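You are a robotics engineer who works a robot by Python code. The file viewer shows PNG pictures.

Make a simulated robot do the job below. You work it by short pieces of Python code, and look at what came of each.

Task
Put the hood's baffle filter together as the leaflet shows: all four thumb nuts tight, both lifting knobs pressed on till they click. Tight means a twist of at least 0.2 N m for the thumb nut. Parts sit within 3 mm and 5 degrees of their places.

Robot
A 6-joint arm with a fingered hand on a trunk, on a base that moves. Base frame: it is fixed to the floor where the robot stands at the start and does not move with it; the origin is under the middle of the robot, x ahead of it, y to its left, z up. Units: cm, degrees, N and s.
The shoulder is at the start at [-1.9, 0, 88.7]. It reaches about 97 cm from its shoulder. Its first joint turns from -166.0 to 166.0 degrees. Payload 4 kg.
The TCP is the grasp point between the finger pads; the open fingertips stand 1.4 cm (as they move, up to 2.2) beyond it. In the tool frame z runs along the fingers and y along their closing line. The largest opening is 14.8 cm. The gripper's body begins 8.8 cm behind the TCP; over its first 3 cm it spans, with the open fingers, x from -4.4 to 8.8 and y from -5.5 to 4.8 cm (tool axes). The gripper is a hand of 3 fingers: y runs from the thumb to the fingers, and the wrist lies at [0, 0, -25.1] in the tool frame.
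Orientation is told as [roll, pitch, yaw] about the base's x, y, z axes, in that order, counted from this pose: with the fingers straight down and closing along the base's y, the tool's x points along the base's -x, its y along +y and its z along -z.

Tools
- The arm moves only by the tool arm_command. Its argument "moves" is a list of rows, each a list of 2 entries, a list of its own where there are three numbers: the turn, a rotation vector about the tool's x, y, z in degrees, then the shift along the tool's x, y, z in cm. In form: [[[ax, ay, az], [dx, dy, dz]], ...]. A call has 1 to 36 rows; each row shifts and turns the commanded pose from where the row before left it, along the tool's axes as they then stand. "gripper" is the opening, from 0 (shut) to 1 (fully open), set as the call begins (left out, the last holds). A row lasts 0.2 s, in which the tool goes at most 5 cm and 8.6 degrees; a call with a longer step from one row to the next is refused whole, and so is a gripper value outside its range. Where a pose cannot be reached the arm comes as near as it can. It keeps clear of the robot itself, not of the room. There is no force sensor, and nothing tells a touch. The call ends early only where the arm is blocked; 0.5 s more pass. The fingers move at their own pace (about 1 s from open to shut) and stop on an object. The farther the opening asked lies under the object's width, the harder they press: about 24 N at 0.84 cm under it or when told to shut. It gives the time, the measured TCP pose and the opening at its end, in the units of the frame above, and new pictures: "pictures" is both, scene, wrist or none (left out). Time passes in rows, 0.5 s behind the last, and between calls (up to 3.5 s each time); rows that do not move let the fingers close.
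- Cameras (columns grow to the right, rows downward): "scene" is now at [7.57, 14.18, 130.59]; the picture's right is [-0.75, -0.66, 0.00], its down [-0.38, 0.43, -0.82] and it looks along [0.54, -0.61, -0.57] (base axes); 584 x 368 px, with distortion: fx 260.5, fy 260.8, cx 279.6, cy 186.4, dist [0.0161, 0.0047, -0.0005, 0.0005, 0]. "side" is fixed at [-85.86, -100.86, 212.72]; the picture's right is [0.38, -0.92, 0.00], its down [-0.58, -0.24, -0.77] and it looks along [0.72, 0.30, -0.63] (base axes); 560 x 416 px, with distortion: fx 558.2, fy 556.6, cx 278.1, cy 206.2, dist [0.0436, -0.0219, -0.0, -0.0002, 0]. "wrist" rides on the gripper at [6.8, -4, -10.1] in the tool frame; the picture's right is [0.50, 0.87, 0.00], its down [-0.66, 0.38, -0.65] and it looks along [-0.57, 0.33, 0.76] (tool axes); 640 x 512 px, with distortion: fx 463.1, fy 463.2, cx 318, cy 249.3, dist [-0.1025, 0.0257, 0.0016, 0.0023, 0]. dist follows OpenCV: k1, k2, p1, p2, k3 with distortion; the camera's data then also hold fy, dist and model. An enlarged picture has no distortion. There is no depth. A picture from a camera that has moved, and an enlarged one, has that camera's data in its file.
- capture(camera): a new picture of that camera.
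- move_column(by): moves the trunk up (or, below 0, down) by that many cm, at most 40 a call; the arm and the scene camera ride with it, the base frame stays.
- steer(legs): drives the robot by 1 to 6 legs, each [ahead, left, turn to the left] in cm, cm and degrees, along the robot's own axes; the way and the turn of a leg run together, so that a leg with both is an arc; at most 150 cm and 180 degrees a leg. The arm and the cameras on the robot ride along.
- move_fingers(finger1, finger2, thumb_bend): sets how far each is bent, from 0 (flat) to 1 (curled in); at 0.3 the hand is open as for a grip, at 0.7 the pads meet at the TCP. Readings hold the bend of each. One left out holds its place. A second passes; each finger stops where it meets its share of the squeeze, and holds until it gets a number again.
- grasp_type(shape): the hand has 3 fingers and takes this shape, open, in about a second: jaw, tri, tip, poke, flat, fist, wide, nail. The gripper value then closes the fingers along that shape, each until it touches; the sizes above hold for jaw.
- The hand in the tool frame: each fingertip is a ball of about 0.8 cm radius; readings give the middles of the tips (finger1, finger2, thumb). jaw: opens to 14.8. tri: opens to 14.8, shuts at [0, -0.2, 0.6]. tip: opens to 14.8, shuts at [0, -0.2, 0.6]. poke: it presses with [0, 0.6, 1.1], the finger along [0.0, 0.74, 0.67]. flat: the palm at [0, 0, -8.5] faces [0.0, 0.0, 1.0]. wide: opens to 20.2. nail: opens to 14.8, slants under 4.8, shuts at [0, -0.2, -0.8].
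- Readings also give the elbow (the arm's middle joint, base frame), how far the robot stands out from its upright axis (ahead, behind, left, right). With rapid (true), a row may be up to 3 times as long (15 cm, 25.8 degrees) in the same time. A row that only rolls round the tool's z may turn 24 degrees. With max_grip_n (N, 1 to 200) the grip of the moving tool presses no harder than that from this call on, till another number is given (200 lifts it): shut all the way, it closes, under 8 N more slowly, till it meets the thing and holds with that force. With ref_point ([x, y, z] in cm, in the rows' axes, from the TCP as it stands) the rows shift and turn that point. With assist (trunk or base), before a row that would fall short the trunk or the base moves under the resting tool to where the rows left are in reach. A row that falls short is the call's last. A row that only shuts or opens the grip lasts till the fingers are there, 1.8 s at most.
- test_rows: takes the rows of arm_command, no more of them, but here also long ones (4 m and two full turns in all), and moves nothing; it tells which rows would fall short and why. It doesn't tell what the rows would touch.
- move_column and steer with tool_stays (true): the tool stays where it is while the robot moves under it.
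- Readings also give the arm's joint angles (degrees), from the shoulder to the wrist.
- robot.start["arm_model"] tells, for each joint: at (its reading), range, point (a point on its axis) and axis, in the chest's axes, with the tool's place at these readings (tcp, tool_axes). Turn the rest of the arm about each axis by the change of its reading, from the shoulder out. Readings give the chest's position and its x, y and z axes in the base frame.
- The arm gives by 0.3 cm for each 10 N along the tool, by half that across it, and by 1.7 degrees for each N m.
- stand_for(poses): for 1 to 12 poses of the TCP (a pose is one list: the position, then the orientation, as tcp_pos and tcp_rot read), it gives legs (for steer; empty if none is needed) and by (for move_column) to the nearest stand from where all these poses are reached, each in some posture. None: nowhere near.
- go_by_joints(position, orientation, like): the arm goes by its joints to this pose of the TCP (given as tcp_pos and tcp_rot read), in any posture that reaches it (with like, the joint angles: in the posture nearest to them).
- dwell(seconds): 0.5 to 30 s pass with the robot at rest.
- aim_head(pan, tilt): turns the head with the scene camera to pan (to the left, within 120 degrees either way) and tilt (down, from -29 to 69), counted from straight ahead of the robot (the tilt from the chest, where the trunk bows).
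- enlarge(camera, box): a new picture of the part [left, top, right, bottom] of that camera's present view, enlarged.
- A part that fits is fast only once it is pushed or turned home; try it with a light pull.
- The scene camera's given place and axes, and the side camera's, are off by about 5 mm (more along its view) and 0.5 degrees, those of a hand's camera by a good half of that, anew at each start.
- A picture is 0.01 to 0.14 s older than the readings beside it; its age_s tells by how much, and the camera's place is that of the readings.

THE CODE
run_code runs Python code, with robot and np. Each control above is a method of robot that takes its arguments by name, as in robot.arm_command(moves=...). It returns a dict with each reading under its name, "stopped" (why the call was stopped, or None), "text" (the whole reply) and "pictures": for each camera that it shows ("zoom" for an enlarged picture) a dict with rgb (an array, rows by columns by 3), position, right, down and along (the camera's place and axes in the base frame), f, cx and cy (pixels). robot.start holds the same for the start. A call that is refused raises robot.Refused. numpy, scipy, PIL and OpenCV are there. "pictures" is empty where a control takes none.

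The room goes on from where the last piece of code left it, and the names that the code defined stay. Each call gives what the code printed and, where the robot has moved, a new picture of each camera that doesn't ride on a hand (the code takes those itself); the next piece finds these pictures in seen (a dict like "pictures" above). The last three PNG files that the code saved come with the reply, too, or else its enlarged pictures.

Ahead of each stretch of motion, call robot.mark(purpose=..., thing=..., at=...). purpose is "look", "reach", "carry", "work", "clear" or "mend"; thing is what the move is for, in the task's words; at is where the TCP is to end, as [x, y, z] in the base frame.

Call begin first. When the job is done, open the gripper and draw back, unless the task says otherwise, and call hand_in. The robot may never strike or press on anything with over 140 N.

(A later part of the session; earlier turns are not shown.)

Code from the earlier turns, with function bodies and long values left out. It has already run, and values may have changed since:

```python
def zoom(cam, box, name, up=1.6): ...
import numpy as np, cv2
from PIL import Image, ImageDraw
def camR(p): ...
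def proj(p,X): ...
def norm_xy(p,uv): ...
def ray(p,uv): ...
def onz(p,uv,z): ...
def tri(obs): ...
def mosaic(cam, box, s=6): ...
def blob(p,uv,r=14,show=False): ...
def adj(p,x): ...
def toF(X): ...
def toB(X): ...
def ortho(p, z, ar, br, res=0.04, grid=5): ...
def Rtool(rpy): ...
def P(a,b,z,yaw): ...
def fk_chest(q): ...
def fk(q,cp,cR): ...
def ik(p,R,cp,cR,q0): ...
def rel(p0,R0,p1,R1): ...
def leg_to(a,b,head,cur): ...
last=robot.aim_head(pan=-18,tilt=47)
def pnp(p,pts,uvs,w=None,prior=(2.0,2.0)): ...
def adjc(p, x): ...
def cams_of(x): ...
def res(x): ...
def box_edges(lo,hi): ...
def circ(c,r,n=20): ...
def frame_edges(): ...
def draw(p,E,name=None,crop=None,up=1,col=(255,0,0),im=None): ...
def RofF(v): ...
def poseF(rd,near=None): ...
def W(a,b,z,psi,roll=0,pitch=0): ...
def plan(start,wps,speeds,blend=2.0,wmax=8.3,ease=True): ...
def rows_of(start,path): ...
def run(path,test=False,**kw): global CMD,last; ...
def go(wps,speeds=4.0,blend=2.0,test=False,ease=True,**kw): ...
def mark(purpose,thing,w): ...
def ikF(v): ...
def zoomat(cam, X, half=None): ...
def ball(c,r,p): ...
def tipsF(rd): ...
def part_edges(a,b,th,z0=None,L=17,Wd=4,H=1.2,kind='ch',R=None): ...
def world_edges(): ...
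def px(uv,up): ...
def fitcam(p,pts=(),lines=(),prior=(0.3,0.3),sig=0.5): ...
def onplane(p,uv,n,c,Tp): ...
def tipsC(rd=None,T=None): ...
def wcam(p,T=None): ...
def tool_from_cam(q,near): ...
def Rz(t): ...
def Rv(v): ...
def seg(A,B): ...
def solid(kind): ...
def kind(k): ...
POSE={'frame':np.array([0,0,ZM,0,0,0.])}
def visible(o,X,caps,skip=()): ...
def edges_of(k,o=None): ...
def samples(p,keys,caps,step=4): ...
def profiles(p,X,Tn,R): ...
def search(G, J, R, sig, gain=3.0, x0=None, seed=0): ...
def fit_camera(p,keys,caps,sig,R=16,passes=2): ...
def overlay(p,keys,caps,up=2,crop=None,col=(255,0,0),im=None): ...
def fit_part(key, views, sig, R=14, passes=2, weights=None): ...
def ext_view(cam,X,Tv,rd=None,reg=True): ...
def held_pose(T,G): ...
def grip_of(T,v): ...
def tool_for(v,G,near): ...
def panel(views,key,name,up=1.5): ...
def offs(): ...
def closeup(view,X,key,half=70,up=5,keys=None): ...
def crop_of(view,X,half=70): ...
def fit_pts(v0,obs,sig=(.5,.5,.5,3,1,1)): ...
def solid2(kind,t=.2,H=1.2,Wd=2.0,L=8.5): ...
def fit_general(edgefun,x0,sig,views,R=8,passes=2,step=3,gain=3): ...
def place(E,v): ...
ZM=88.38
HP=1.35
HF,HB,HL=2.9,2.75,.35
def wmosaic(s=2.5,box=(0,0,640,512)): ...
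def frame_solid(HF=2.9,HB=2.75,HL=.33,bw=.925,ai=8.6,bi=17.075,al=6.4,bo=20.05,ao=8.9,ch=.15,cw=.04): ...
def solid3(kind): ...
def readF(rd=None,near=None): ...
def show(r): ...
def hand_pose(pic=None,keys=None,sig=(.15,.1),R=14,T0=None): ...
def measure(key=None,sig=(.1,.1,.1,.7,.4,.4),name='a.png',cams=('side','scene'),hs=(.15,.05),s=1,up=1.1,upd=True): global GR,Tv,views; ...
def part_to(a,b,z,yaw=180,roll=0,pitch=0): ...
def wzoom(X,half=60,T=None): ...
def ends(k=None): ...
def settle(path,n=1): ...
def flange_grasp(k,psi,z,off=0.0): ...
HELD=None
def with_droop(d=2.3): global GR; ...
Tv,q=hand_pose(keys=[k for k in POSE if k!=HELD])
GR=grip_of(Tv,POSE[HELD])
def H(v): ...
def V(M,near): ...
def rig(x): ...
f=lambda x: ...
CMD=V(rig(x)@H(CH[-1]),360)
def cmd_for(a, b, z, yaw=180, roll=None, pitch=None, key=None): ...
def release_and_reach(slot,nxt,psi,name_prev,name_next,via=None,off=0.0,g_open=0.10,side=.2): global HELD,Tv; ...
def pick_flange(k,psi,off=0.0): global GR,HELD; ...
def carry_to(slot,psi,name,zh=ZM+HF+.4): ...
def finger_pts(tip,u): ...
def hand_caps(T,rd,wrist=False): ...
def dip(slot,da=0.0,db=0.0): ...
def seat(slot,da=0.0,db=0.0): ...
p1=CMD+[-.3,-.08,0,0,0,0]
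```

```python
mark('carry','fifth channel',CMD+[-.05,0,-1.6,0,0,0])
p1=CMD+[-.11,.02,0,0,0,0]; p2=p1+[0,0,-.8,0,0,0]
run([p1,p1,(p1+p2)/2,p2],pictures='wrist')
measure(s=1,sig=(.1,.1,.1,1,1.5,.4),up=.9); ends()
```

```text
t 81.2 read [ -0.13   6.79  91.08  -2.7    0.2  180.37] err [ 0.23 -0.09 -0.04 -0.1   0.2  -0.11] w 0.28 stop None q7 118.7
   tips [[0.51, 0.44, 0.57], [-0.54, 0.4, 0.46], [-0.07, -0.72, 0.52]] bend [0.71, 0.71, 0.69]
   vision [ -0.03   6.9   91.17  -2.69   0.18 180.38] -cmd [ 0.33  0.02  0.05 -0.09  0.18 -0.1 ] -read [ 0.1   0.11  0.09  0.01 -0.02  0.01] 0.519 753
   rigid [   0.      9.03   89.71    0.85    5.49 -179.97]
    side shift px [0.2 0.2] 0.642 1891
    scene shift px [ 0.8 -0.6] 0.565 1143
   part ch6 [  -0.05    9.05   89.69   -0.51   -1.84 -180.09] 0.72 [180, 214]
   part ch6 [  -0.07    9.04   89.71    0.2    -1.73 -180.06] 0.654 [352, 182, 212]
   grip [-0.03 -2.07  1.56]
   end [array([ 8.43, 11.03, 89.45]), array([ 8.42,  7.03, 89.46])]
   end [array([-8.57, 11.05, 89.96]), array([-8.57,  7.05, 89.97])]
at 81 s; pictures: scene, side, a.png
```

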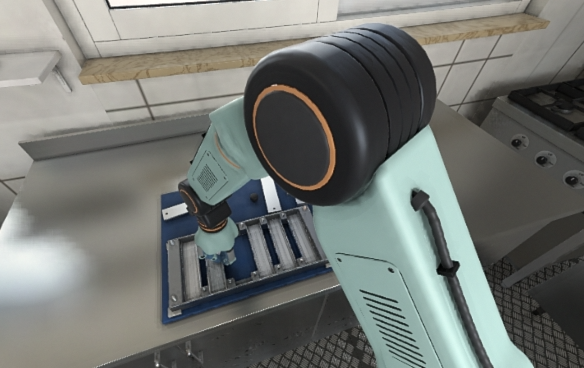

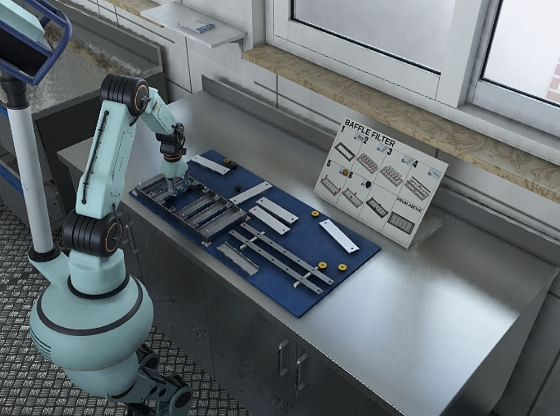

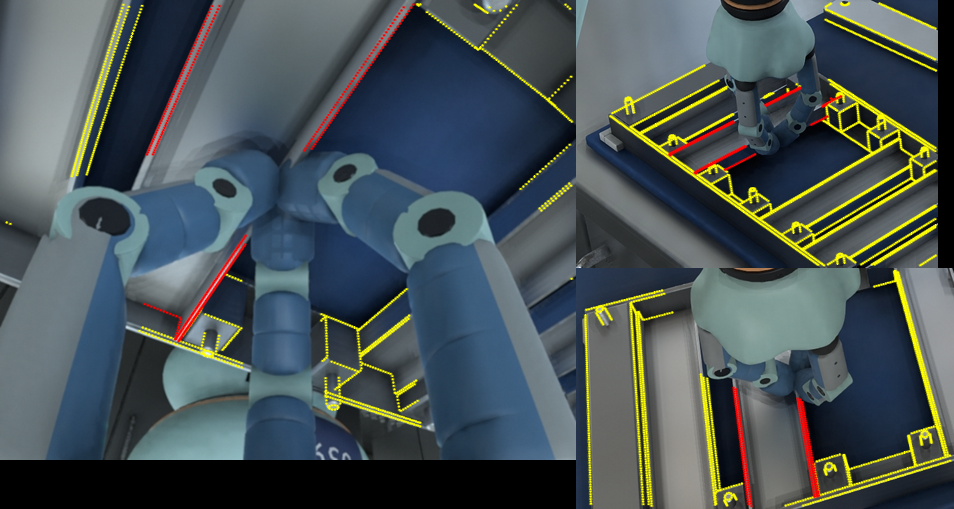

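```python
seat(9,0,0)
```

```text
t 82.3 read [ -0.27   6.77  90.24  -2.7    0.3  180.27] err [ 0.01 -0.07 -0.05 -0.1   0.3  -0.27] w 0.28 stop None q7 118.5
   tips [[0.48, 0.35, 0.38], [-0.54, 0.4, 0.46], [-0.07, -0.72, 0.52]] bend [0.71, 0.71, 0.69]
   vision [ -0.03   6.83  90.28  -2.73   0.34 180.35] -cmd [ 0.25 -0.01 -0.01 -0.13  0.34 -0.19] -read [ 0.24  0.06  0.04 -0.03  0.04  0.09] 0.517 758
   rigid [ -0.07   8.97  88.82   0.16  -1.57 179.92]
    side shift px [0.2 0.2] 0.64 1930
    scene shift px [ 0.6 -0.8] 0.555 1165
   part ch6 [ -0.07   9.    88.78  -0.6   -0.07 180.08] 0.72 [134, 174]
   part ch6 [ -0.07   8.98  88.87   0.34   0.77 180.04] 0.613 [367, 131, 174]
   grip [-0.03 -2.08  1.51]
   end [array([ 8.43, 10.99, 88.97]), array([ 8.43,  6.99, 89.  ])]
   end [array([-8.57, 10.98, 88.74]), array([-8.57,  6.98, 88.77])]
at 82 s; pictures: scene, side, a.png
```

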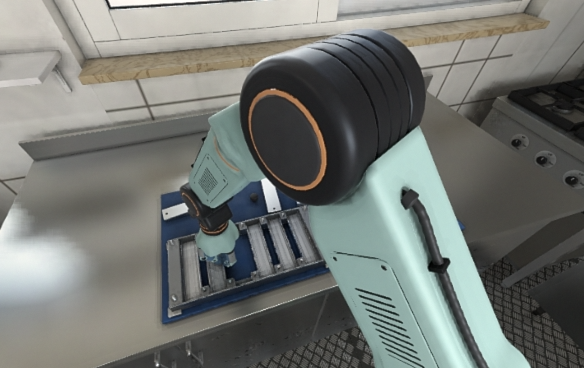

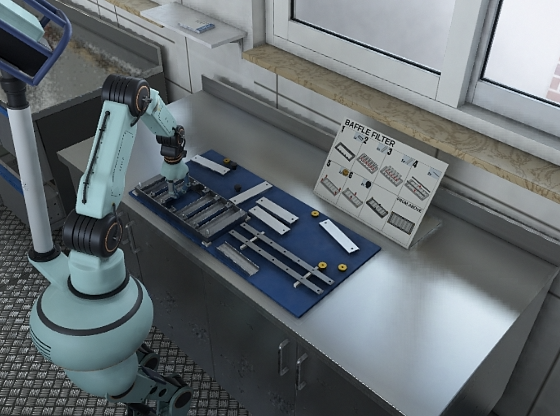

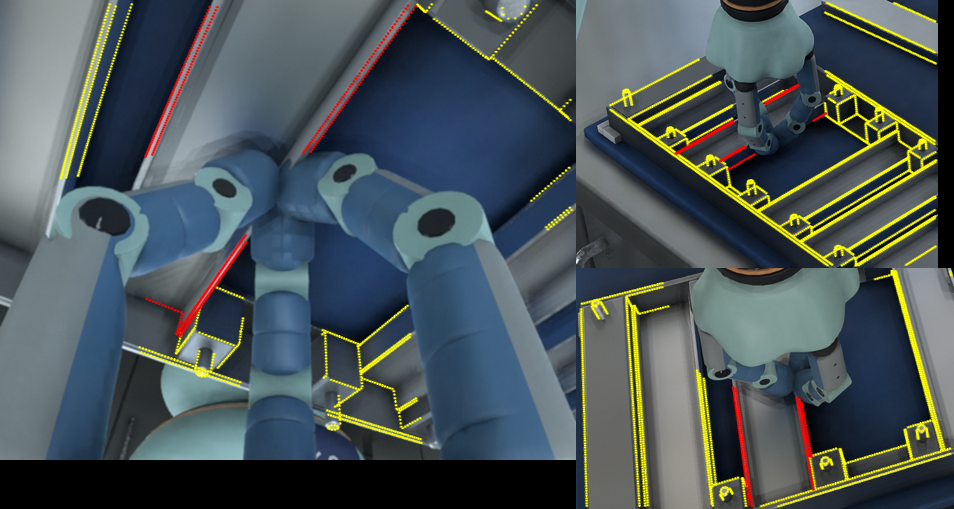

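```python
release_and_reach(9,'ch5',87.35,'fifth channel','sixth channel')
```

```text
t 83.7 read [ -0.17   6.66  94.3   -0.3   -0.1  180.47] err [ 0.12  0.02  0.   -0.3  -0.1  -0.07] w 1.35 stop None q7 121.8
   tips [[1.29, 0.76, 0.69], [-1.27, 0.76, 0.6], [0.03, -1.44, 0.62]] bend [0.66, 0.66, 0.67]
t 87.0 read [ -9.38 -31.64  91.99  -0.1    0.    87.37] err [-0.    0.13  0.16 -0.1   0.    0.02] w 1.35 stop None q7 150.9
   tips [[1.29, 0.76, 0.69], [-1.27, 0.76, 0.6], [0.03, -1.44, 0.62]] bend [0.66, 0.66, 0.67]
   vision [ -9.51 -31.75  91.97  -0.27   0.01  87.34] -cmd [-0.12  0.03  0.14 -0.27  0.01 -0.01] -read [-0.12 -0.1  -0.02 -0.17  0.01 -0.03] 0.51 636
at 87 s; pictures: scene, side, a.png
```

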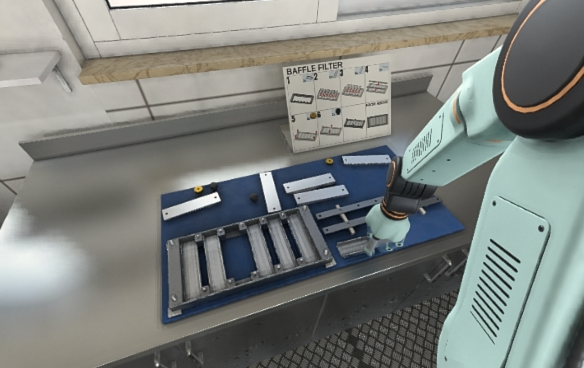

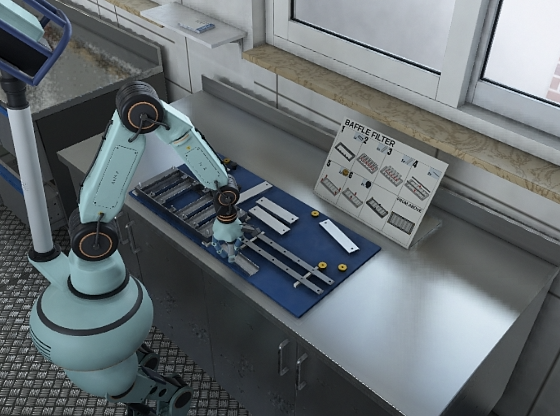

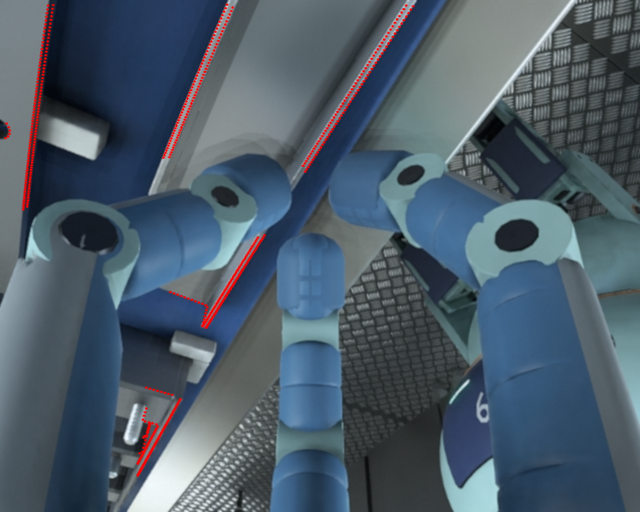

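```python
pick_flange('ch5',87.35); carry_to(3,180,'sixth channel')
```

```text
t 88.2 read [ -9.3  -31.74  89.91  -0.3    0.1   87.37] err [-0.04  0.07  0.12 -0.3   0.1   0.02] w 1.37 stop None q7 149.8
   tips [[1.29, 0.76, 0.69], [-1.27, 0.76, 0.6], [0.03, -1.44, 0.62]] bend [0.66, 0.66, 0.66]
t 89.3 read [ -9.2  -31.8   89.76  -0.3    0.1   87.37] err [-0.09  0.02  0.05 -0.3   0.1   0.02] w 0.25 stop None q7 149.8
   tips [[0.65, 0.51, 0.51], [-0.5, 0.5, 0.42], [0.08, -0.69, 0.48]] bend [0.71, 0.7, 0.69]
t 93.3 read [ -0.     0.89  93.18  -2.5    0.3  179.67] err [-0.    0.02  0.05  0.1   0.3  -0.33] w 0.25 stop None q7 111.5
   tips [[0.55, 0.47, 0.5], [-0.5, 0.5, 0.42], [0.03, -0.77, 0.56]] bend [0.71, 0.71, 0.69]
   vision [  0.14   0.99  93.17  -2.47   0.22 179.75] -cmd [ 0.14  0.12  0.04  0.13  0.22 -0.25] -read [ 0.15  0.1  -0.01  0.03 -0.08  0.08] 0.52 987
   rigid [  0.16   3.12  91.71   0.13   0.22 179.75]
    side shift px [0.2 0.3] 0.654 2226
    scene shift px [ 0.8 -0.4] 0.601 1549
   part ch5 [ -0.04   3.09  91.72  -0.55  -0.07 179.63] 0.672 [265, 205]
   part ch5 [ -0.07   3.07  91.75   0.24  -0.06 179.53] 0.625 [359, 266, 207]
   grip [-0.23 -2.01  1.51]
   end [array([ 8.45,  5.  , 91.73]), array([ 8.41,  1.  , 91.75])]
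   end [array([-8.55,  5.14, 91.75]), array([-8.59,  1.14, 91.76])]
at 93 s; pictures: scene, side, a.png
```

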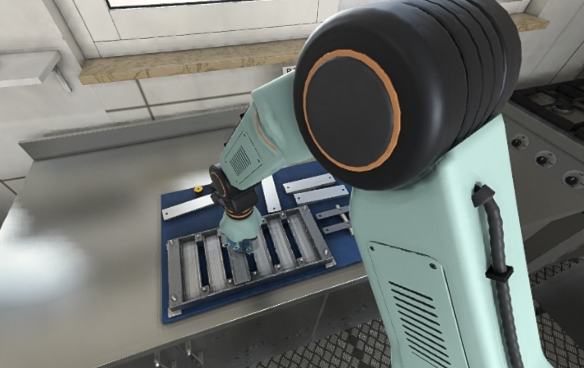

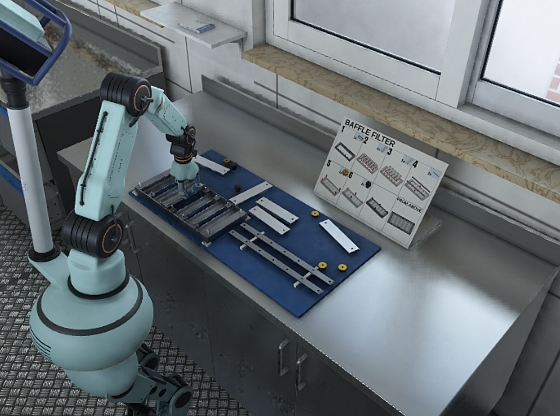

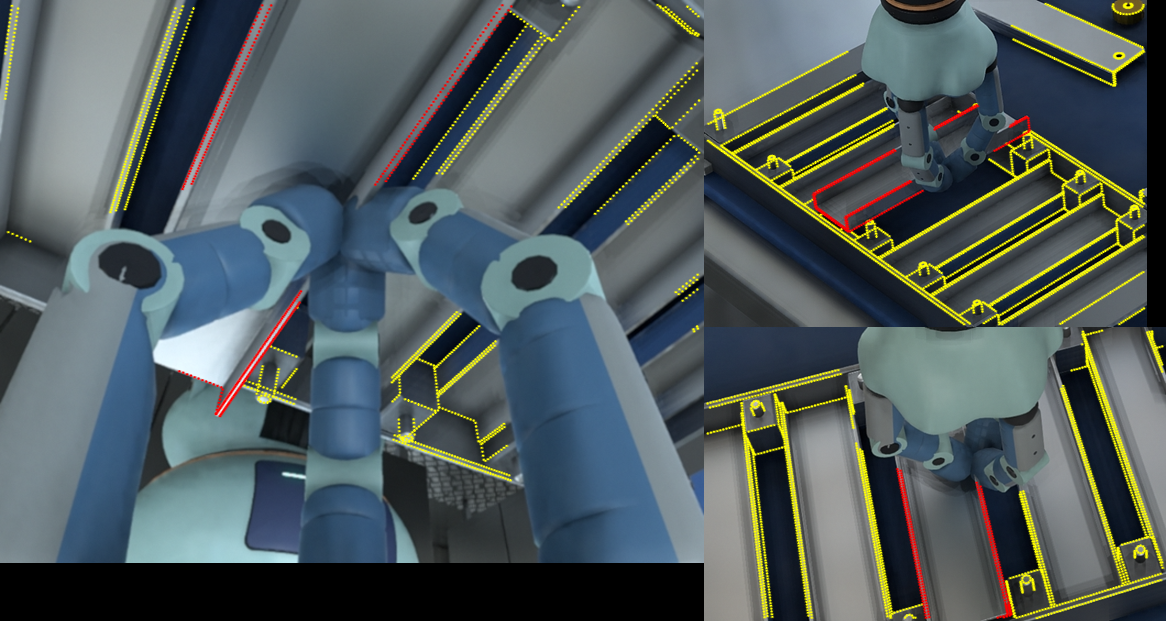

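```python
POSE[HELD][5]=179.57
p1=cmd_for(-.06,3.0,91.42,180)
run([p1,p1],pictures='wrist'); measure(s=1,up=.9); ends()
```

```text
t 93.8 read [  0.11   0.82  92.96  -2.5    0.3  180.27] err [ 0.08  0.02  0.15  0.1   0.3  -0.16] w 0.25 stop None q7 111.0
   tips [[0.55, 0.47, 0.5], [-0.5, 0.5, 0.42], [0.03, -0.77, 0.56]] bend [0.71, 0.71, 0.69]
   vision [  0.16   0.94  92.95  -2.48   0.25 180.28] -cmd [ 0.13  0.14  0.14  0.12  0.25 -0.15] -read [ 0.05  0.12 -0.01  0.02 -0.05  0.02] 0.514 972
   rigid [  -0.07    3.02   91.53    0.23   -0.03 -179.93]
    side shift px [-0.1  0.5] 0.654 2202
    scene shift px [ 0.7 -0.2] 0.608 1589
   part ch5 [  -0.02    3.04   91.49   -0.55   -0.03 -179.88] 0.673 [266, 218]
   part ch5 [  -0.04    3.02   91.52    0.19   -0.05 -179.96] 0.624 [359, 265, 219]
   grip [-0.19 -2.01  1.52]
   end [array([ 8.46,  5.03, 91.5 ]), array([ 8.46,  1.03, 91.52])]
   end [array([-8.54,  5.01, 91.52]), array([-8.54,  1.01, 91.53])]
at 94 s; pictures: scene, side, a.png
```

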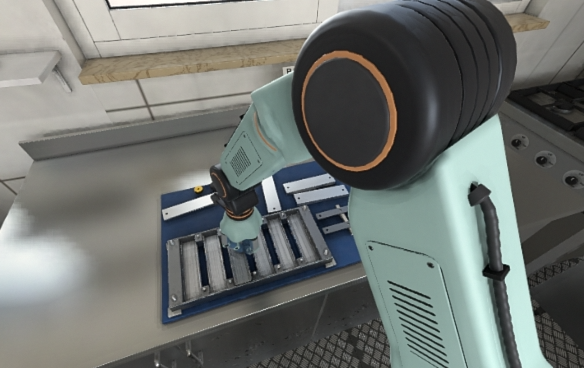

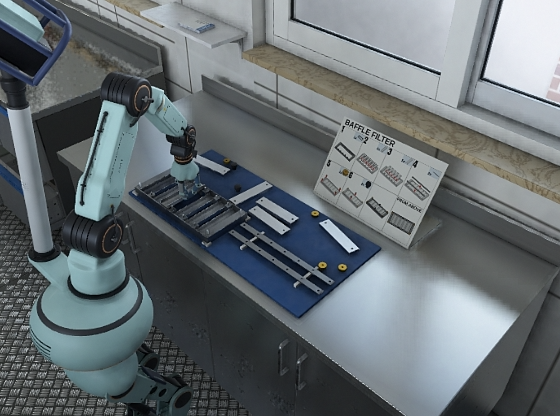

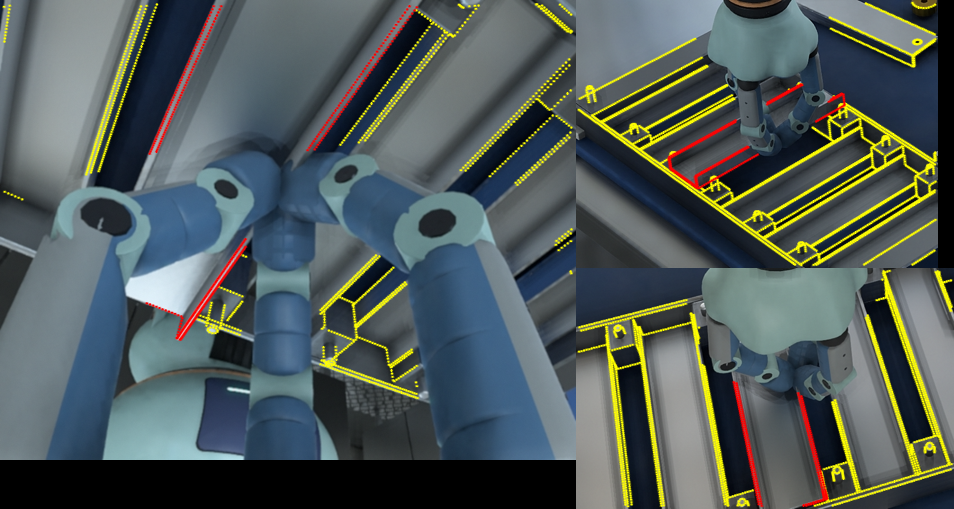

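```python
go([CMD+[0,0,-2.1,0,0,0]],.5,ease=False,pictures='wrist'); measure(s=1,sig=(.1,.1,.1,1,1.5,.4),up=1.1); ends()
```

```text
t 95.1 read [ -0.05   0.83  90.72  -2.5    0.3  180.17] err [-0.08  0.03  0.01  0.1   0.3  -0.26] w 0.25 stop None q7 110.7
   tips [[0.59, 0.58, 0.42], [-0.5, 0.5, 0.42], [0.03, -0.77, 0.56]] bend [0.71, 0.71, 0.69]
   vision [  0.21   0.88  90.76  -2.52   0.3  180.23] -cmd [ 0.18  0.08  0.05  0.08  0.3  -0.2 ] -read [ 0.26  0.05  0.04 -0.02 -0.    0.06] 0.519 965
   rigid [  0.01   2.96  89.33   0.16   0.   179.99]
    side shift px [0.2 0.3] 0.646 2328
    scene shift px [0.5 0. ] 0.601 1641
   part ch5 [  0.01   2.99  89.28  -0.82   2.2  180.08] 0.705 [137, 173]
   part ch5 [ -0.05   2.98  89.37  -0.43   3.31 180.1 ] 0.626 [379, 131, 173]
   grip [-0.26 -2.04  1.48]
   end [array([ 8.43,  4.99, 89.87]), array([ 8.44,  0.99, 89.84])]
   end [array([-8.54,  4.96, 88.89]), array([-8.53,  0.96, 88.86])]
at 95 s; pictures: scene, side, a.png
```

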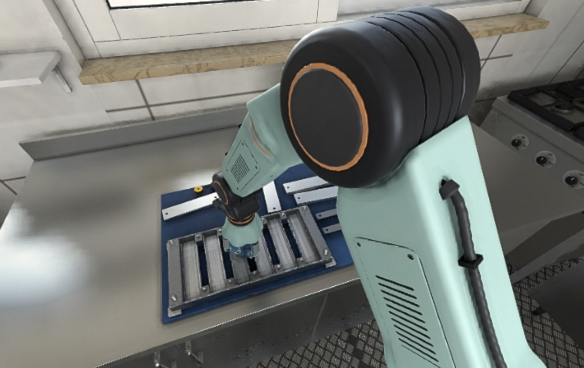

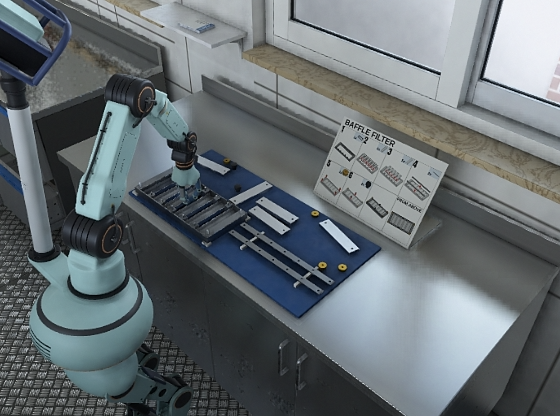

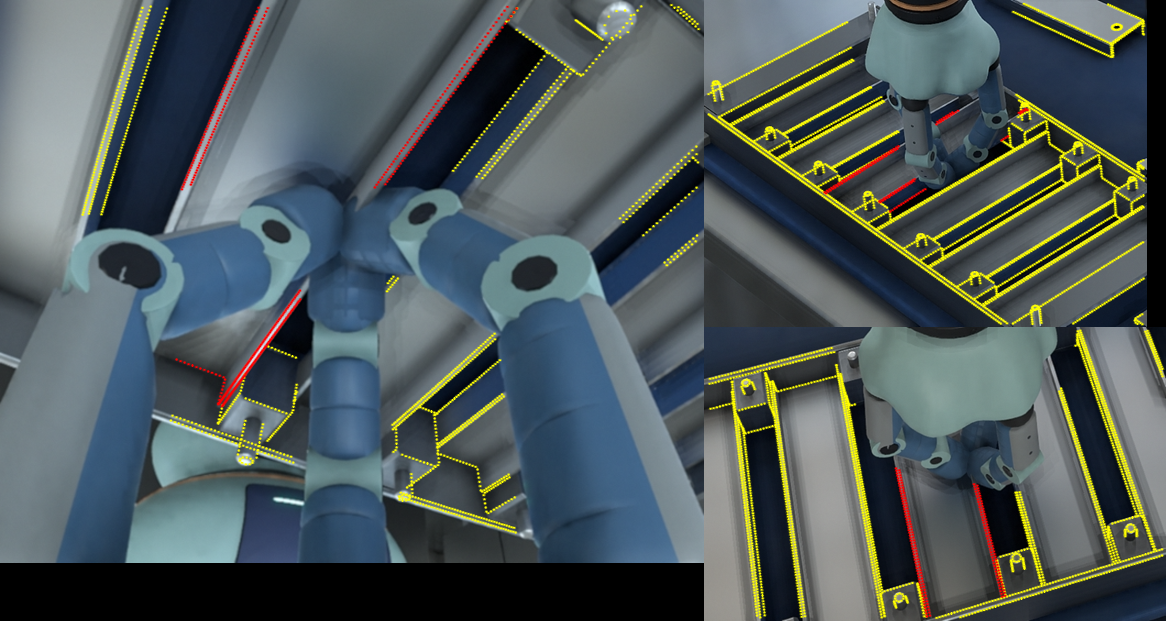

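```python
go([CMD+[-.03,0,-.52,0,0,0]],.3,ease=False,pictures='wrist'); measure(s=1,sig=(.1,.1,.1,1,1.5,.4),up=.9); ends()
```

```text
t 95.8 read [  0.11   0.79  90.36  -2.5    0.3  180.17] err [ 0.12 -0.02  0.17  0.1   0.3  -0.26] w 0.25 stop None q7 110.6
   tips [[0.59, 0.58, 0.42], [-0.5, 0.5, 0.42], [0.03, -0.77, 0.56]] bend [0.71, 0.71, 0.69]
   vision [  0.22   0.87  90.28  -2.54   0.29 180.21] -cmd [ 0.22  0.07  0.09  0.06  0.29 -0.22] -read [ 0.11  0.08 -0.08 -0.04 -0.01  0.04] 0.519 1005
   rigid [  -0.04    2.97   88.88   -0.46    3.31 -179.92]
    side shift px [0.2 0.3] 0.643 2346
    scene shift px [0.7 0.1] 0.592 1686
   part ch5 [  -0.03    2.99   88.82   -0.85    0.47 -179.92] 0.73 [135, 172]
   part ch5 [  -0.06    2.97   88.9    -0.41    1.4  -179.94] 0.625 [367, 125, 171]
   grip [-0.28 -2.04  1.47]
   end [array([ 8.44,  4.98, 89.12]), array([ 8.44,  0.98, 89.09])]
   end [array([-8.56,  4.97, 88.7 ]), array([-8.55,  0.97, 88.67])]
at 96 s; pictures: scene, side, a.png
```

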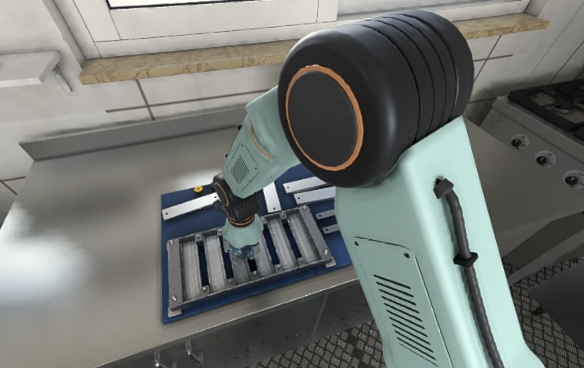

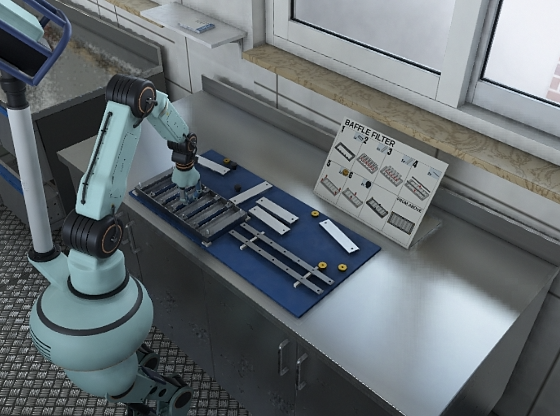

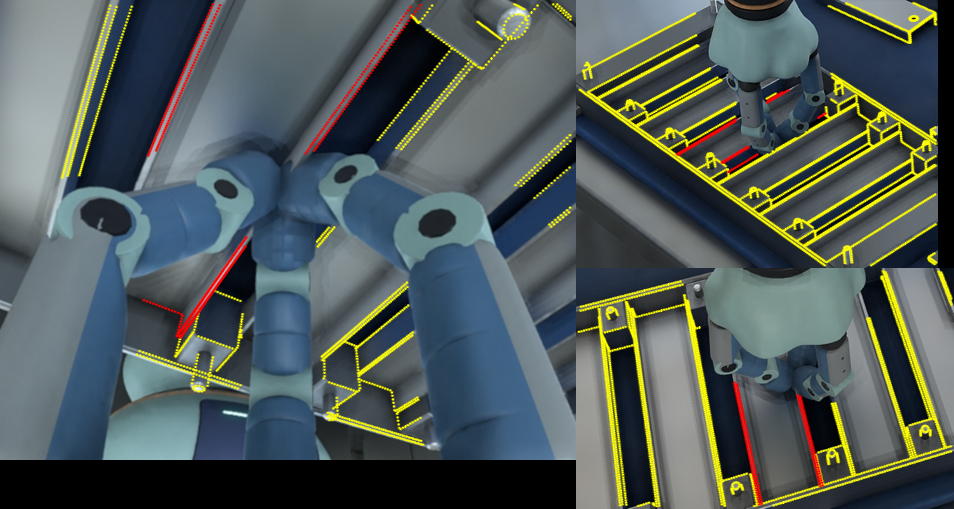

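```python
ZCG=89.95
def cover_grasp(k,psi,z=ZCG,off=0.0,y=-.93):
    v=POSE[k]; R=RofF(W(0,0,0,psi)); p=v[:3]-R@[off,y,0]; return W(p[0],p[1],z,psi)
def reach(g,name,grip,hover=1.9,lift=1.6,v=4.2):
    global Tv
    mark('reach',name,g)
    up=CMD.copy(); d=g-up; d[2]=0; L=np.linalg.norm(d[:2]); first=up+d*min(.3,3/L)+[0,0,lift,0,0,0]
    top=g.copy(); top[2]=max(g[2]+hover+3.0,95.2)
    run(settle(plan(CMD,[first,top,g+[0,0,hover,0,0,0]],[3.0,v,1.3],blend=[2,2,0])),gripper=grip,pictures='wrist')
    Tv,q=hand_pose()
    Image.fromarray(overlay(q,list(POSE),hand_caps(Tv,last,True),up=1.2)).save('a.png')
mark('clear','sixth channel',CMD+[0,0,4,0,0,0])
p0=CMD.copy(); p0[:3]+=RofF(CMD)@[0,.12,0]+[0,0,.05]
POSE[HELD]=np.array([0,3,ZM+HL+.03,0,0,180.]); HELD=None
run(np.vstack([[p0,p0],plan(p0,[W(p0[0],p0[1],94.5,180)],1.5,ease=False)]),gripper=0.08)
g=cover_grasp('c1',277.46); print(g,ikF(g))
reach(g,'first cover',0.466)
vw=[ext_view('side',[0,6,89],Tv),ext_view('scene',[0,6,89],Tv)]
panel(vw,None,'b.png',1.3)
```

```text
t 97.3 read [  0.07   0.71  94.53  -0.1    0.   180.17] err [ 0.07  0.02  0.03 -0.1   0.    0.17] w 1.19 stop None q7 115.0
   tips [[1.14, 0.6, 0.58], [-1.18, 0.69, 0.56], [0.03, -1.47, 0.61]] bend [0.67, 0.67, 0.67]
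[ 21.54110779  13.15019101  89.95         0.           0.         277.46      ] (array([-24.2,  63. ,   0. ,  38.6,  -3.2,  71.7,  17.9]), np.float64(0.0))
t 100.6 read [ 21.52  12.97  91.91   0.2   -0.2  277.47] err [-0.03 -0.18  0.06  0.2  -0.2   0.01] w 6.86 stop None q7 18.1
   tips [[3.73, 2.11, 0.6], [-3.73, 2.09, 0.59], [-0.03, -4.1, 0.68]] bend [0.52, 0.52, 0.52]
   vision [ 21.56  12.96  91.7    0.24  -0.26 277.58] -cmd [ 0.02 -0.19 -0.15  0.24 -0.26  0.12] -read [ 0.05 -0.01 -0.21  0.04 -0.06  0.11] 0.692 521
    side shift px [0.5 0.3] 0.652 2749
    scene shift px [ 1.1 -0. ] 0.58 1317
at 101 s; pictures: scene, side, a.png, b.png
```

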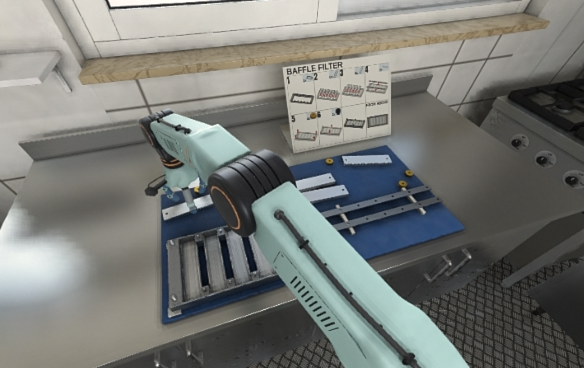

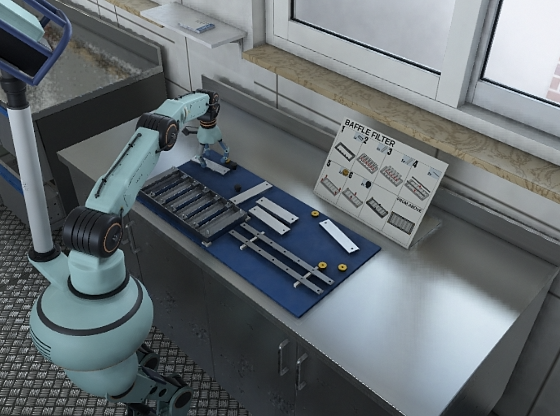

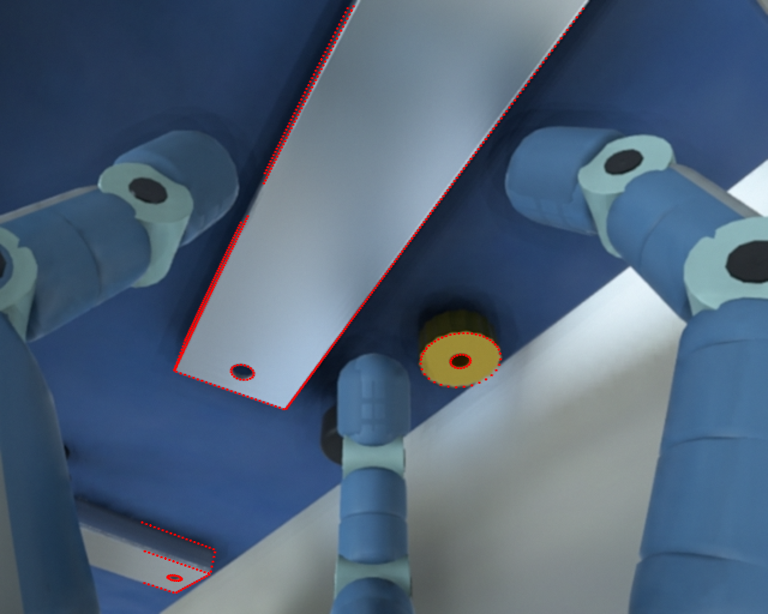

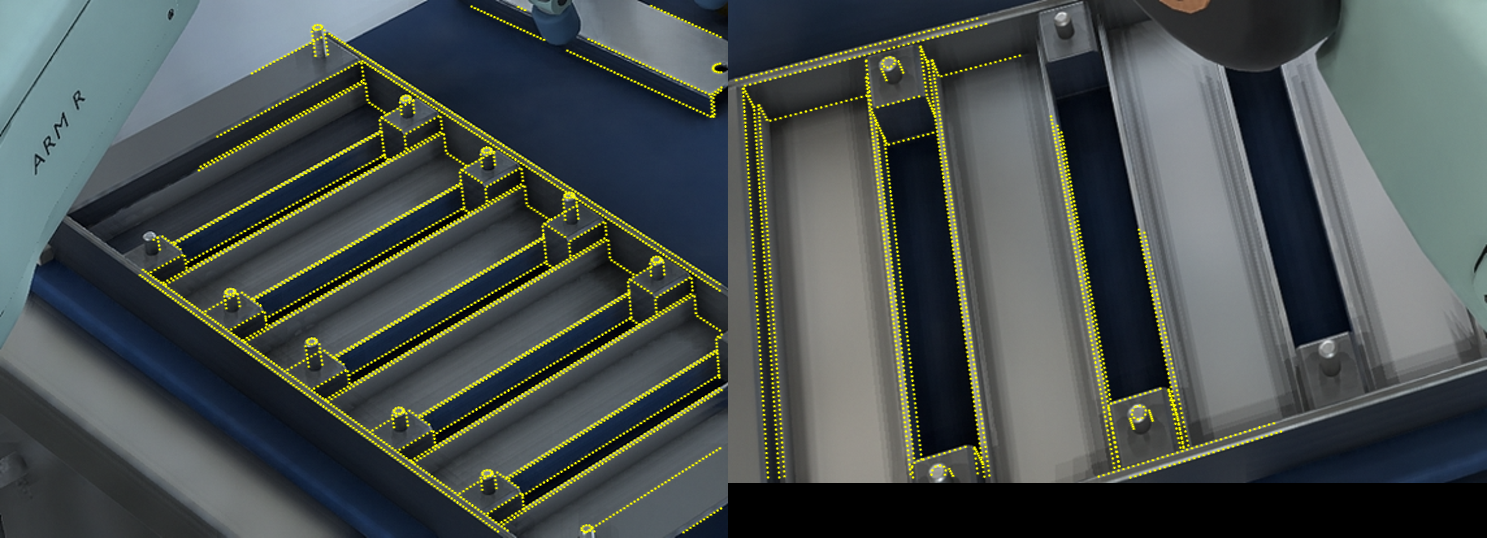

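```python
for k in ['ch1','ch6','ch5','ch2']:
    keep=POSE[k].copy(); fit_part(k,vw,[.03,.03,.1,.3,.5,.1]); POSE[k]=keep
def pick_cover(k,psi,F=14):
    global HELD,GR
    e=Tv-CMD; e[3:]=0; e[2]=np.clip(e[2],-.1,.15)
    g=cover_grasp(k,psi)
    go([g-e+[0,0,1.2,0,0,0],g-e],[.7,.6],blend=0,ease=False)
    run([g-e]*3,gripper=0,max_grip_n=F,pictures='wrist')
    HELD=k; GR=grip_of(g,POSE[k])
pick_cover('c1',277.46)
measure(cams=('side',),sig=(.15,.15,.05,.5,.3,.7),up=1.1)
```

```text
part ch1 [  0.02  14.98  88.75   0.64  -0.05 180.  ] 0.617 [238, 399]
   part ch6 [ -0.     9.01  88.72  -0.65  -0.03 179.94] 0.687 [290, 405]
   part ch5 [ -0.01   3.01  88.7   -0.77  -0.13 180.05] 0.756 [299, 89]
   part ch2 [ -0.02  -2.99  88.74  -0.79  -0.07 180.02] 0.748 [303, 0]
t 101.7 read [ 21.66  13.13  90.2    0.2   -0.1  277.47] err [ 0.14 -0.22  0.15  0.2  -0.1   0.01] w 6.86 stop None q7 18.2
   tips [[3.73, 2.11, 0.6], [-3.73, 2.09, 0.59], [-0.03, -4.1, 0.68]] bend [0.52, 0.52, 0.52]
t 103.2 read [ 21.66  13.15  90.18   0.2   -0.1  277.47] err [ 0.14 -0.19  0.13  0.2  -0.1   0.01] w 5.09 stop None q7 18.2
   tips [[2.77, 1.73, 0.51], [-2.36, 1.53, 0.49], [-0.05, -3.54, 0.72]] bend [0.57, 0.59, 0.55]
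   vision [ 21.68  13.21  90.08   0.2   -0.1  277.48] -cmd [ 0.16 -0.14  0.03  0.2  -0.1   0.02] -read [ 0.02  0.06 -0.1  -0.   -0.    0.01] 0.569 83
   rigid [20.76 13.08 88.5  -0.2   0.1  97.47]
    side shift px [1.  0.3] 0.673 1338
   part c1 [20.55 13.01 88.46  0.28 -0.07 97.14] 0.72 [243]
   part c1 [20.7  13.09 88.38 -0.47  0.02 96.98] 0.674 [377, 241]
   grip [ 0.02 -1.    1.69]
at 103 s; pictures: scene, side, a.png
```

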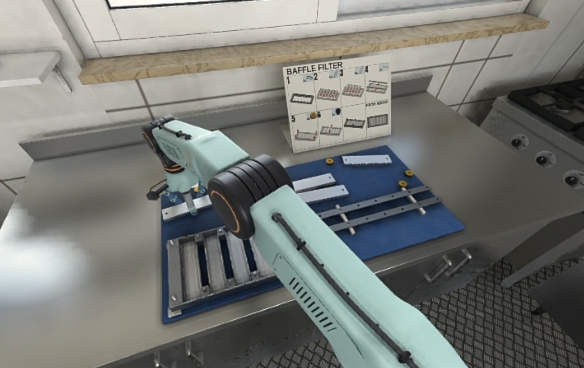

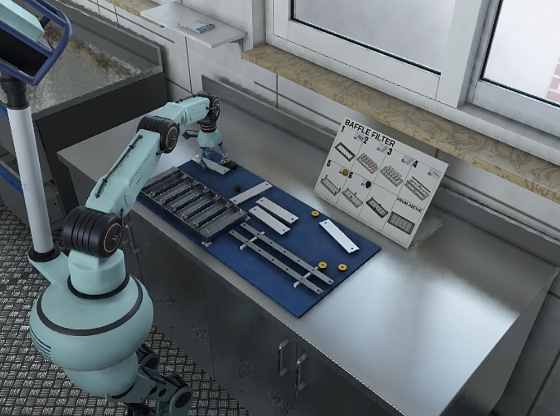

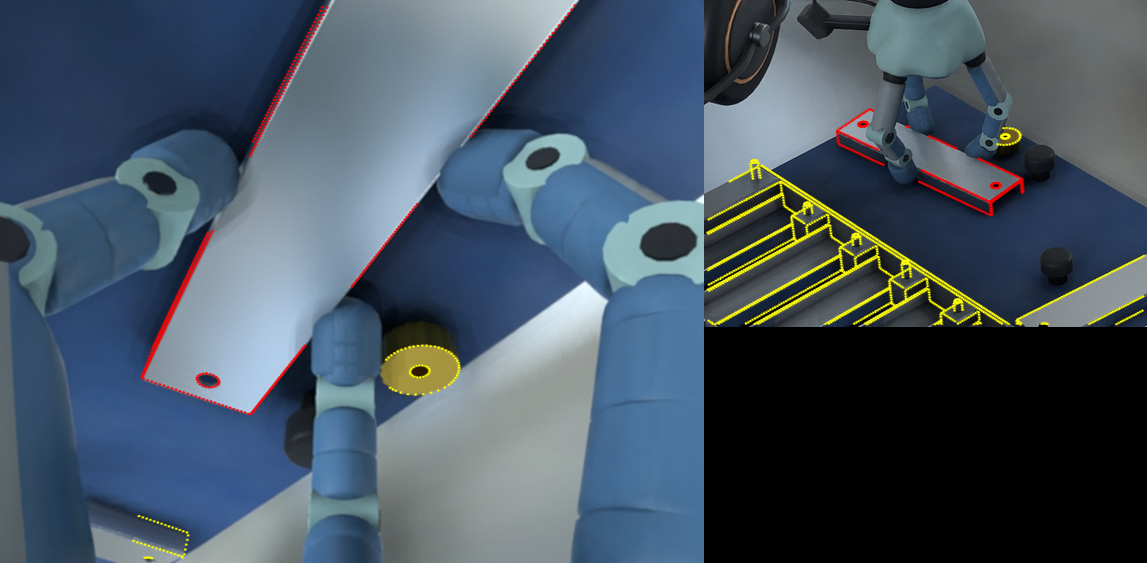

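```python
def carry_cover(slot,psi,name,zh=ZM+HF+.4):
    yaw=held_pose(W(0,0,0,psi),GR)[5]; yaw=180*np.round(yaw/180)
    hov=tool_for(np.array([0,slot,zh,0,0,yaw]),GR,psi); hov[3:5]=0; hov[:3]-=[.1,0,.1]
    mark('carry',name,hov-[0,0,1.7,0,0,0])
    l=CMD+[0,0,6.0,0,0,0]
    run(settle(plan(CMD,[l,hov+[0,0,3.0,0,0,0],hov],[1.6,3.6,1.1],blend=[2.5,1.5,0])),pictures='wrist')
    measure(s=1,sig=(.15,.15,.15,1,.7,.7)); ends()
carry_cover(12,360,'first cover')
```

```text
t 107.1 read [  0.1   12.99  93.21   0.     0.   360.57] err [ 0.2  -0.01 -0.06  0.    0.    0.07] w 4.58 stop None q7 -51.6
   tips [[1.63, 1.28, 0.28], [-1.24, 1.34, 0.18], [0.05, -3.68, 0.68]] bend [0.65, 0.66, 0.55]
   vision [  0.22  13.09  93.09   0.04  -0.02 360.6 ] -cmd [ 0.31  0.09 -0.17  0.04 -0.02  0.11] -read [ 0.11  0.1  -0.12  0.04 -0.02  0.04] 0.496 497
   rigid [   0.21   12.1    91.4    -0.32   -0.07 -179.89]
    side shift px [0.1 0.7] 0.642 1768
    scene shift px [1.4 1.1] 0.565 625
   part c1 [   0.07   11.94   91.58   -3.9    -0.54 -179.23] 0.704 [265, 142]
   part c1 [   0.09   11.95   91.57   -3.9    -0.44 -179.19] 0.667 [264, 264, 143]
   grip [ 0.14 -1.14  1.52]
   end [array([ 8.56, 14.07, 91.64]), array([ 8.62, 10.08, 91.37])]
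   end [array([-8.44, 13.83, 91.77]), array([-8.38,  9.84, 91.5 ])]
at 107 s; pictures: scene, side, a.png
```

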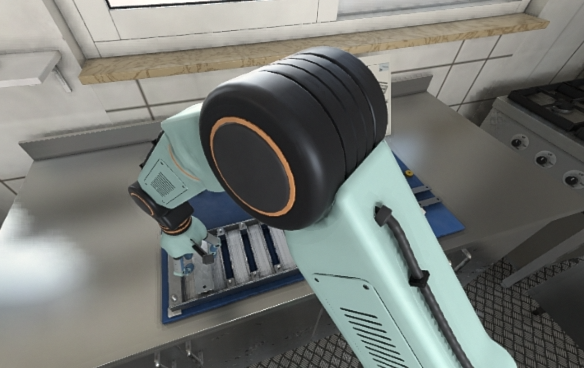

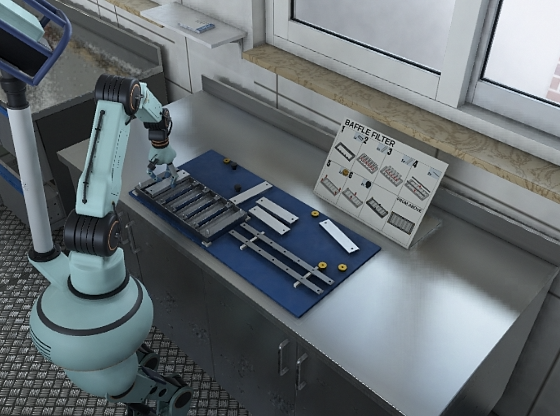

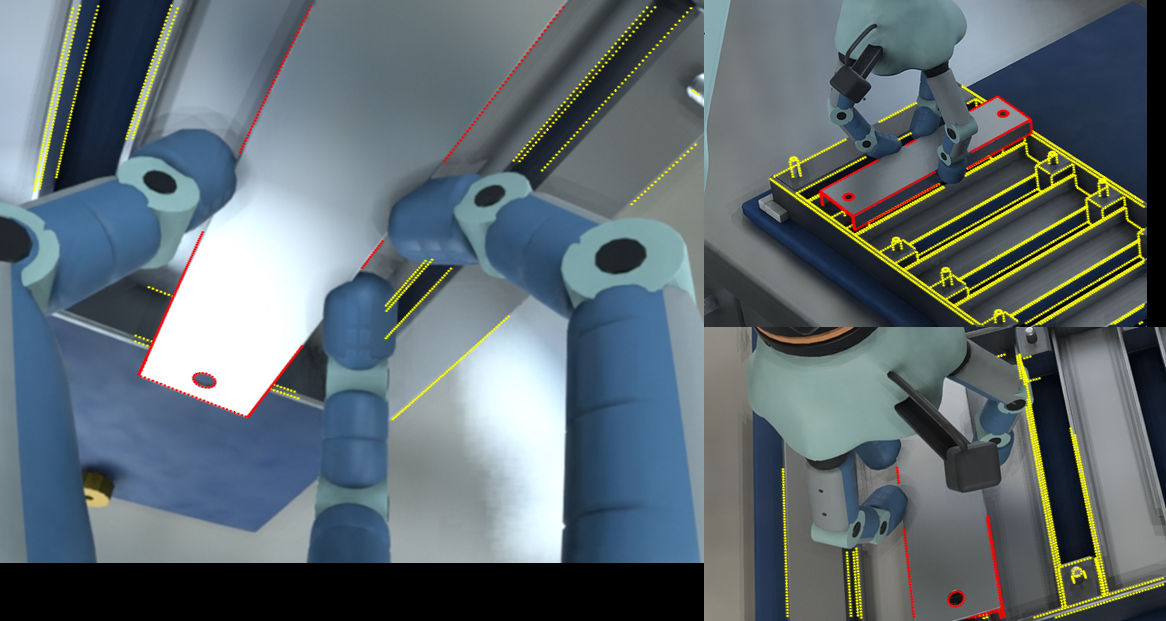

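```python
POSE[HELD][5]%=360
p1=cmd_for(0.02,12.0,91.48,180,roll=0,pitch=0)
run([(CMD+p1)/2,p1,p1],pictures='wrist'); measure(s=1,sig=(.1,.1,.1,1,.5,.5)); ends()
def holes(k=None):
    k=k or HELD; v=POSE[k]; R=Rv(v)
    xs=(-7.4,7.4) if k[0]=='c' else (-18.6,0,18.6); h=HP if k[0]=='c' else .3
    print('   holes',[(R@[x,0,h]+v[:3]).round(2) for x in xs])
holes()
```

```text
t 107.8 read [  0.07  13.08  93.11  -3.9   -0.8  359.57] err [ 0.23 -0.09  0.01 -0.   -0.34 -0.15] w 4.52 stop None q7 -45.3
   tips [[1.63, 1.28, 0.28], [-1.43, 1.28, 0.31], [0.05, -3.68, 0.68]] bend [0.65, 0.65, 0.55]
   vision [  0.11  13.25  93.01  -3.8   -0.78 359.61] -cmd [ 0.27  0.08 -0.08  0.1  -0.32 -0.1 ] -read [ 0.03  0.17 -0.1   0.1   0.02  0.05] 0.487 507
   rigid [ -0.02  12.01  91.57  -0.05   0.31 179.79]
    side shift px [0.1 0.7] 0.641 1779
    scene shift px [1.3 1.7] 0.55 379
   part c1 [ -0.    11.92  91.54   0.13  -1.06 179.67] 0.696 [269, 136]
   part c1 [  0.02  11.96  91.52  -0.01  -1.   179.79] 0.636 [268, 269, 136]
   grip [ 0.09 -1.18  1.58]
   end [array([ 8.53, 13.93, 91.37]), array([ 8.52,  9.93, 91.37])]
   end [array([-8.47, 14.  , 91.66]), array([-8.48, 10.  , 91.66])]
   holes [array([ 7.45, 11.94, 92.74]), array([-7.35, 11.99, 92.99])]
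at 108 s; pictures: scene, side, a.png
```

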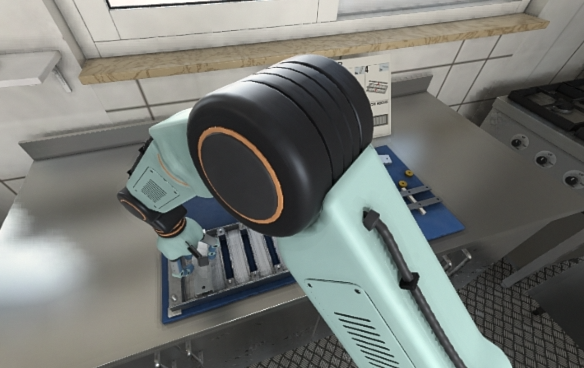

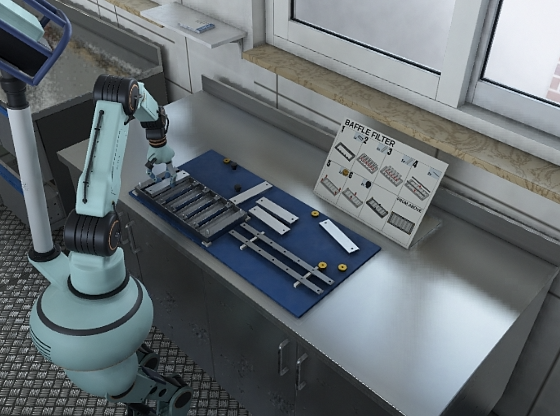

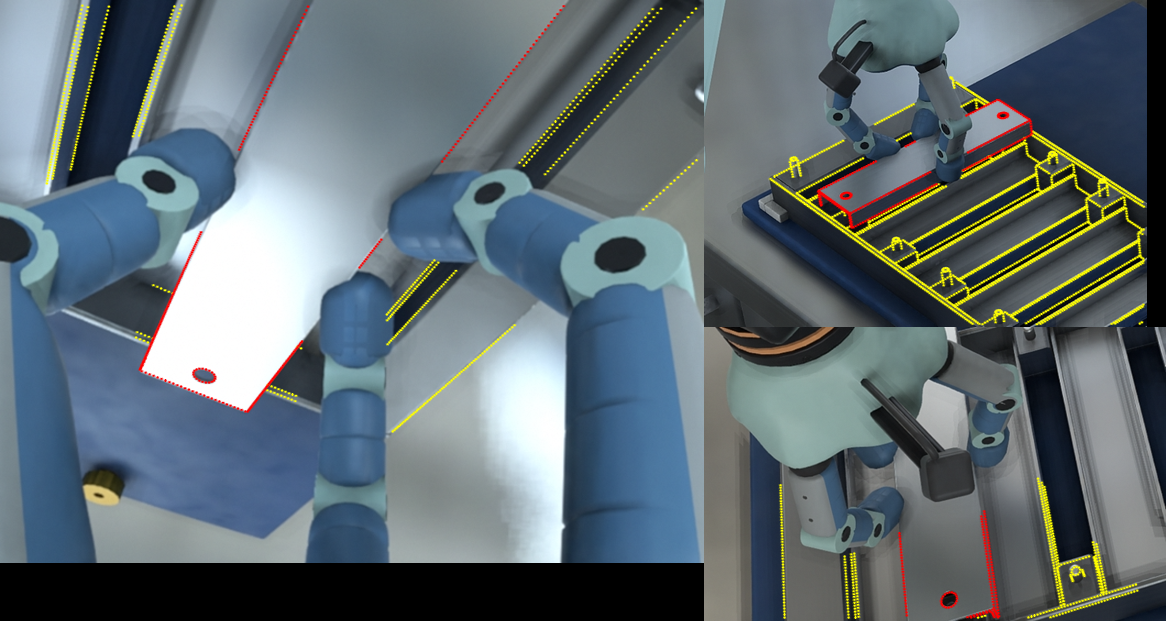

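```python
POSE[HELD][5]%=360
p1=cmd_for(0.0,11.99,91.4,180); p2=cmd_for(0.0,11.99,90.6,180)
run([p1,p1*2/3+p2/3,p1/3+p2*2/3,p2],pictures='wrist'); measure(s=1,sig=(.1,.1,.1,1,1,.5)); ends(); holes()
```

```text
t 108.9 read [ -0.08  13.23  92.59  -4.    -0.6  359.97] err [ 0.1   0.04  0.41 -0.1  -0.14  0.04] w 4.74 stop None q7 -45.3
   tips [[1.72, 1.3, 0.15], [-1.37, 1.21, 0.19], [-0.05, -3.83, 0.67]] bend [0.65, 0.66, 0.54]
   vision [ -0.01  13.32  92.47  -3.94  -0.68 360.09] -cmd [ 0.18  0.13  0.29 -0.04 -0.22  0.16] -read [ 0.07  0.09 -0.12  0.06 -0.08  0.12] 0.49 514
   rigid [  -0.08   12.03   90.98    0.13   -1.1  -179.74]
    side shift px [0.2 0.6] 0.638 1830
    scene shift px [1.8 1.5] 0.509 276
   part c1 [  -0.21   11.95   91.16    0.14   -1.37 -179.29] 0.701 [264, 142]
   part c1 [  -0.19   11.96   91.15    0.13   -1.27 -179.28] 0.656 [275, 264, 142]
   grip [ 0.2  -1.26  1.41]
   end [array([ 8.28, 14.07, 90.96]), array([ 8.33, 10.07, 90.97])]
   end [array([-8.72, 13.86, 91.34]), array([-8.67,  9.86, 91.35])]
   holes [array([ 7.23, 12.06, 92.34]), array([-7.56, 11.87, 92.67])]
at 109 s; pictures: scene, side, a.png
```

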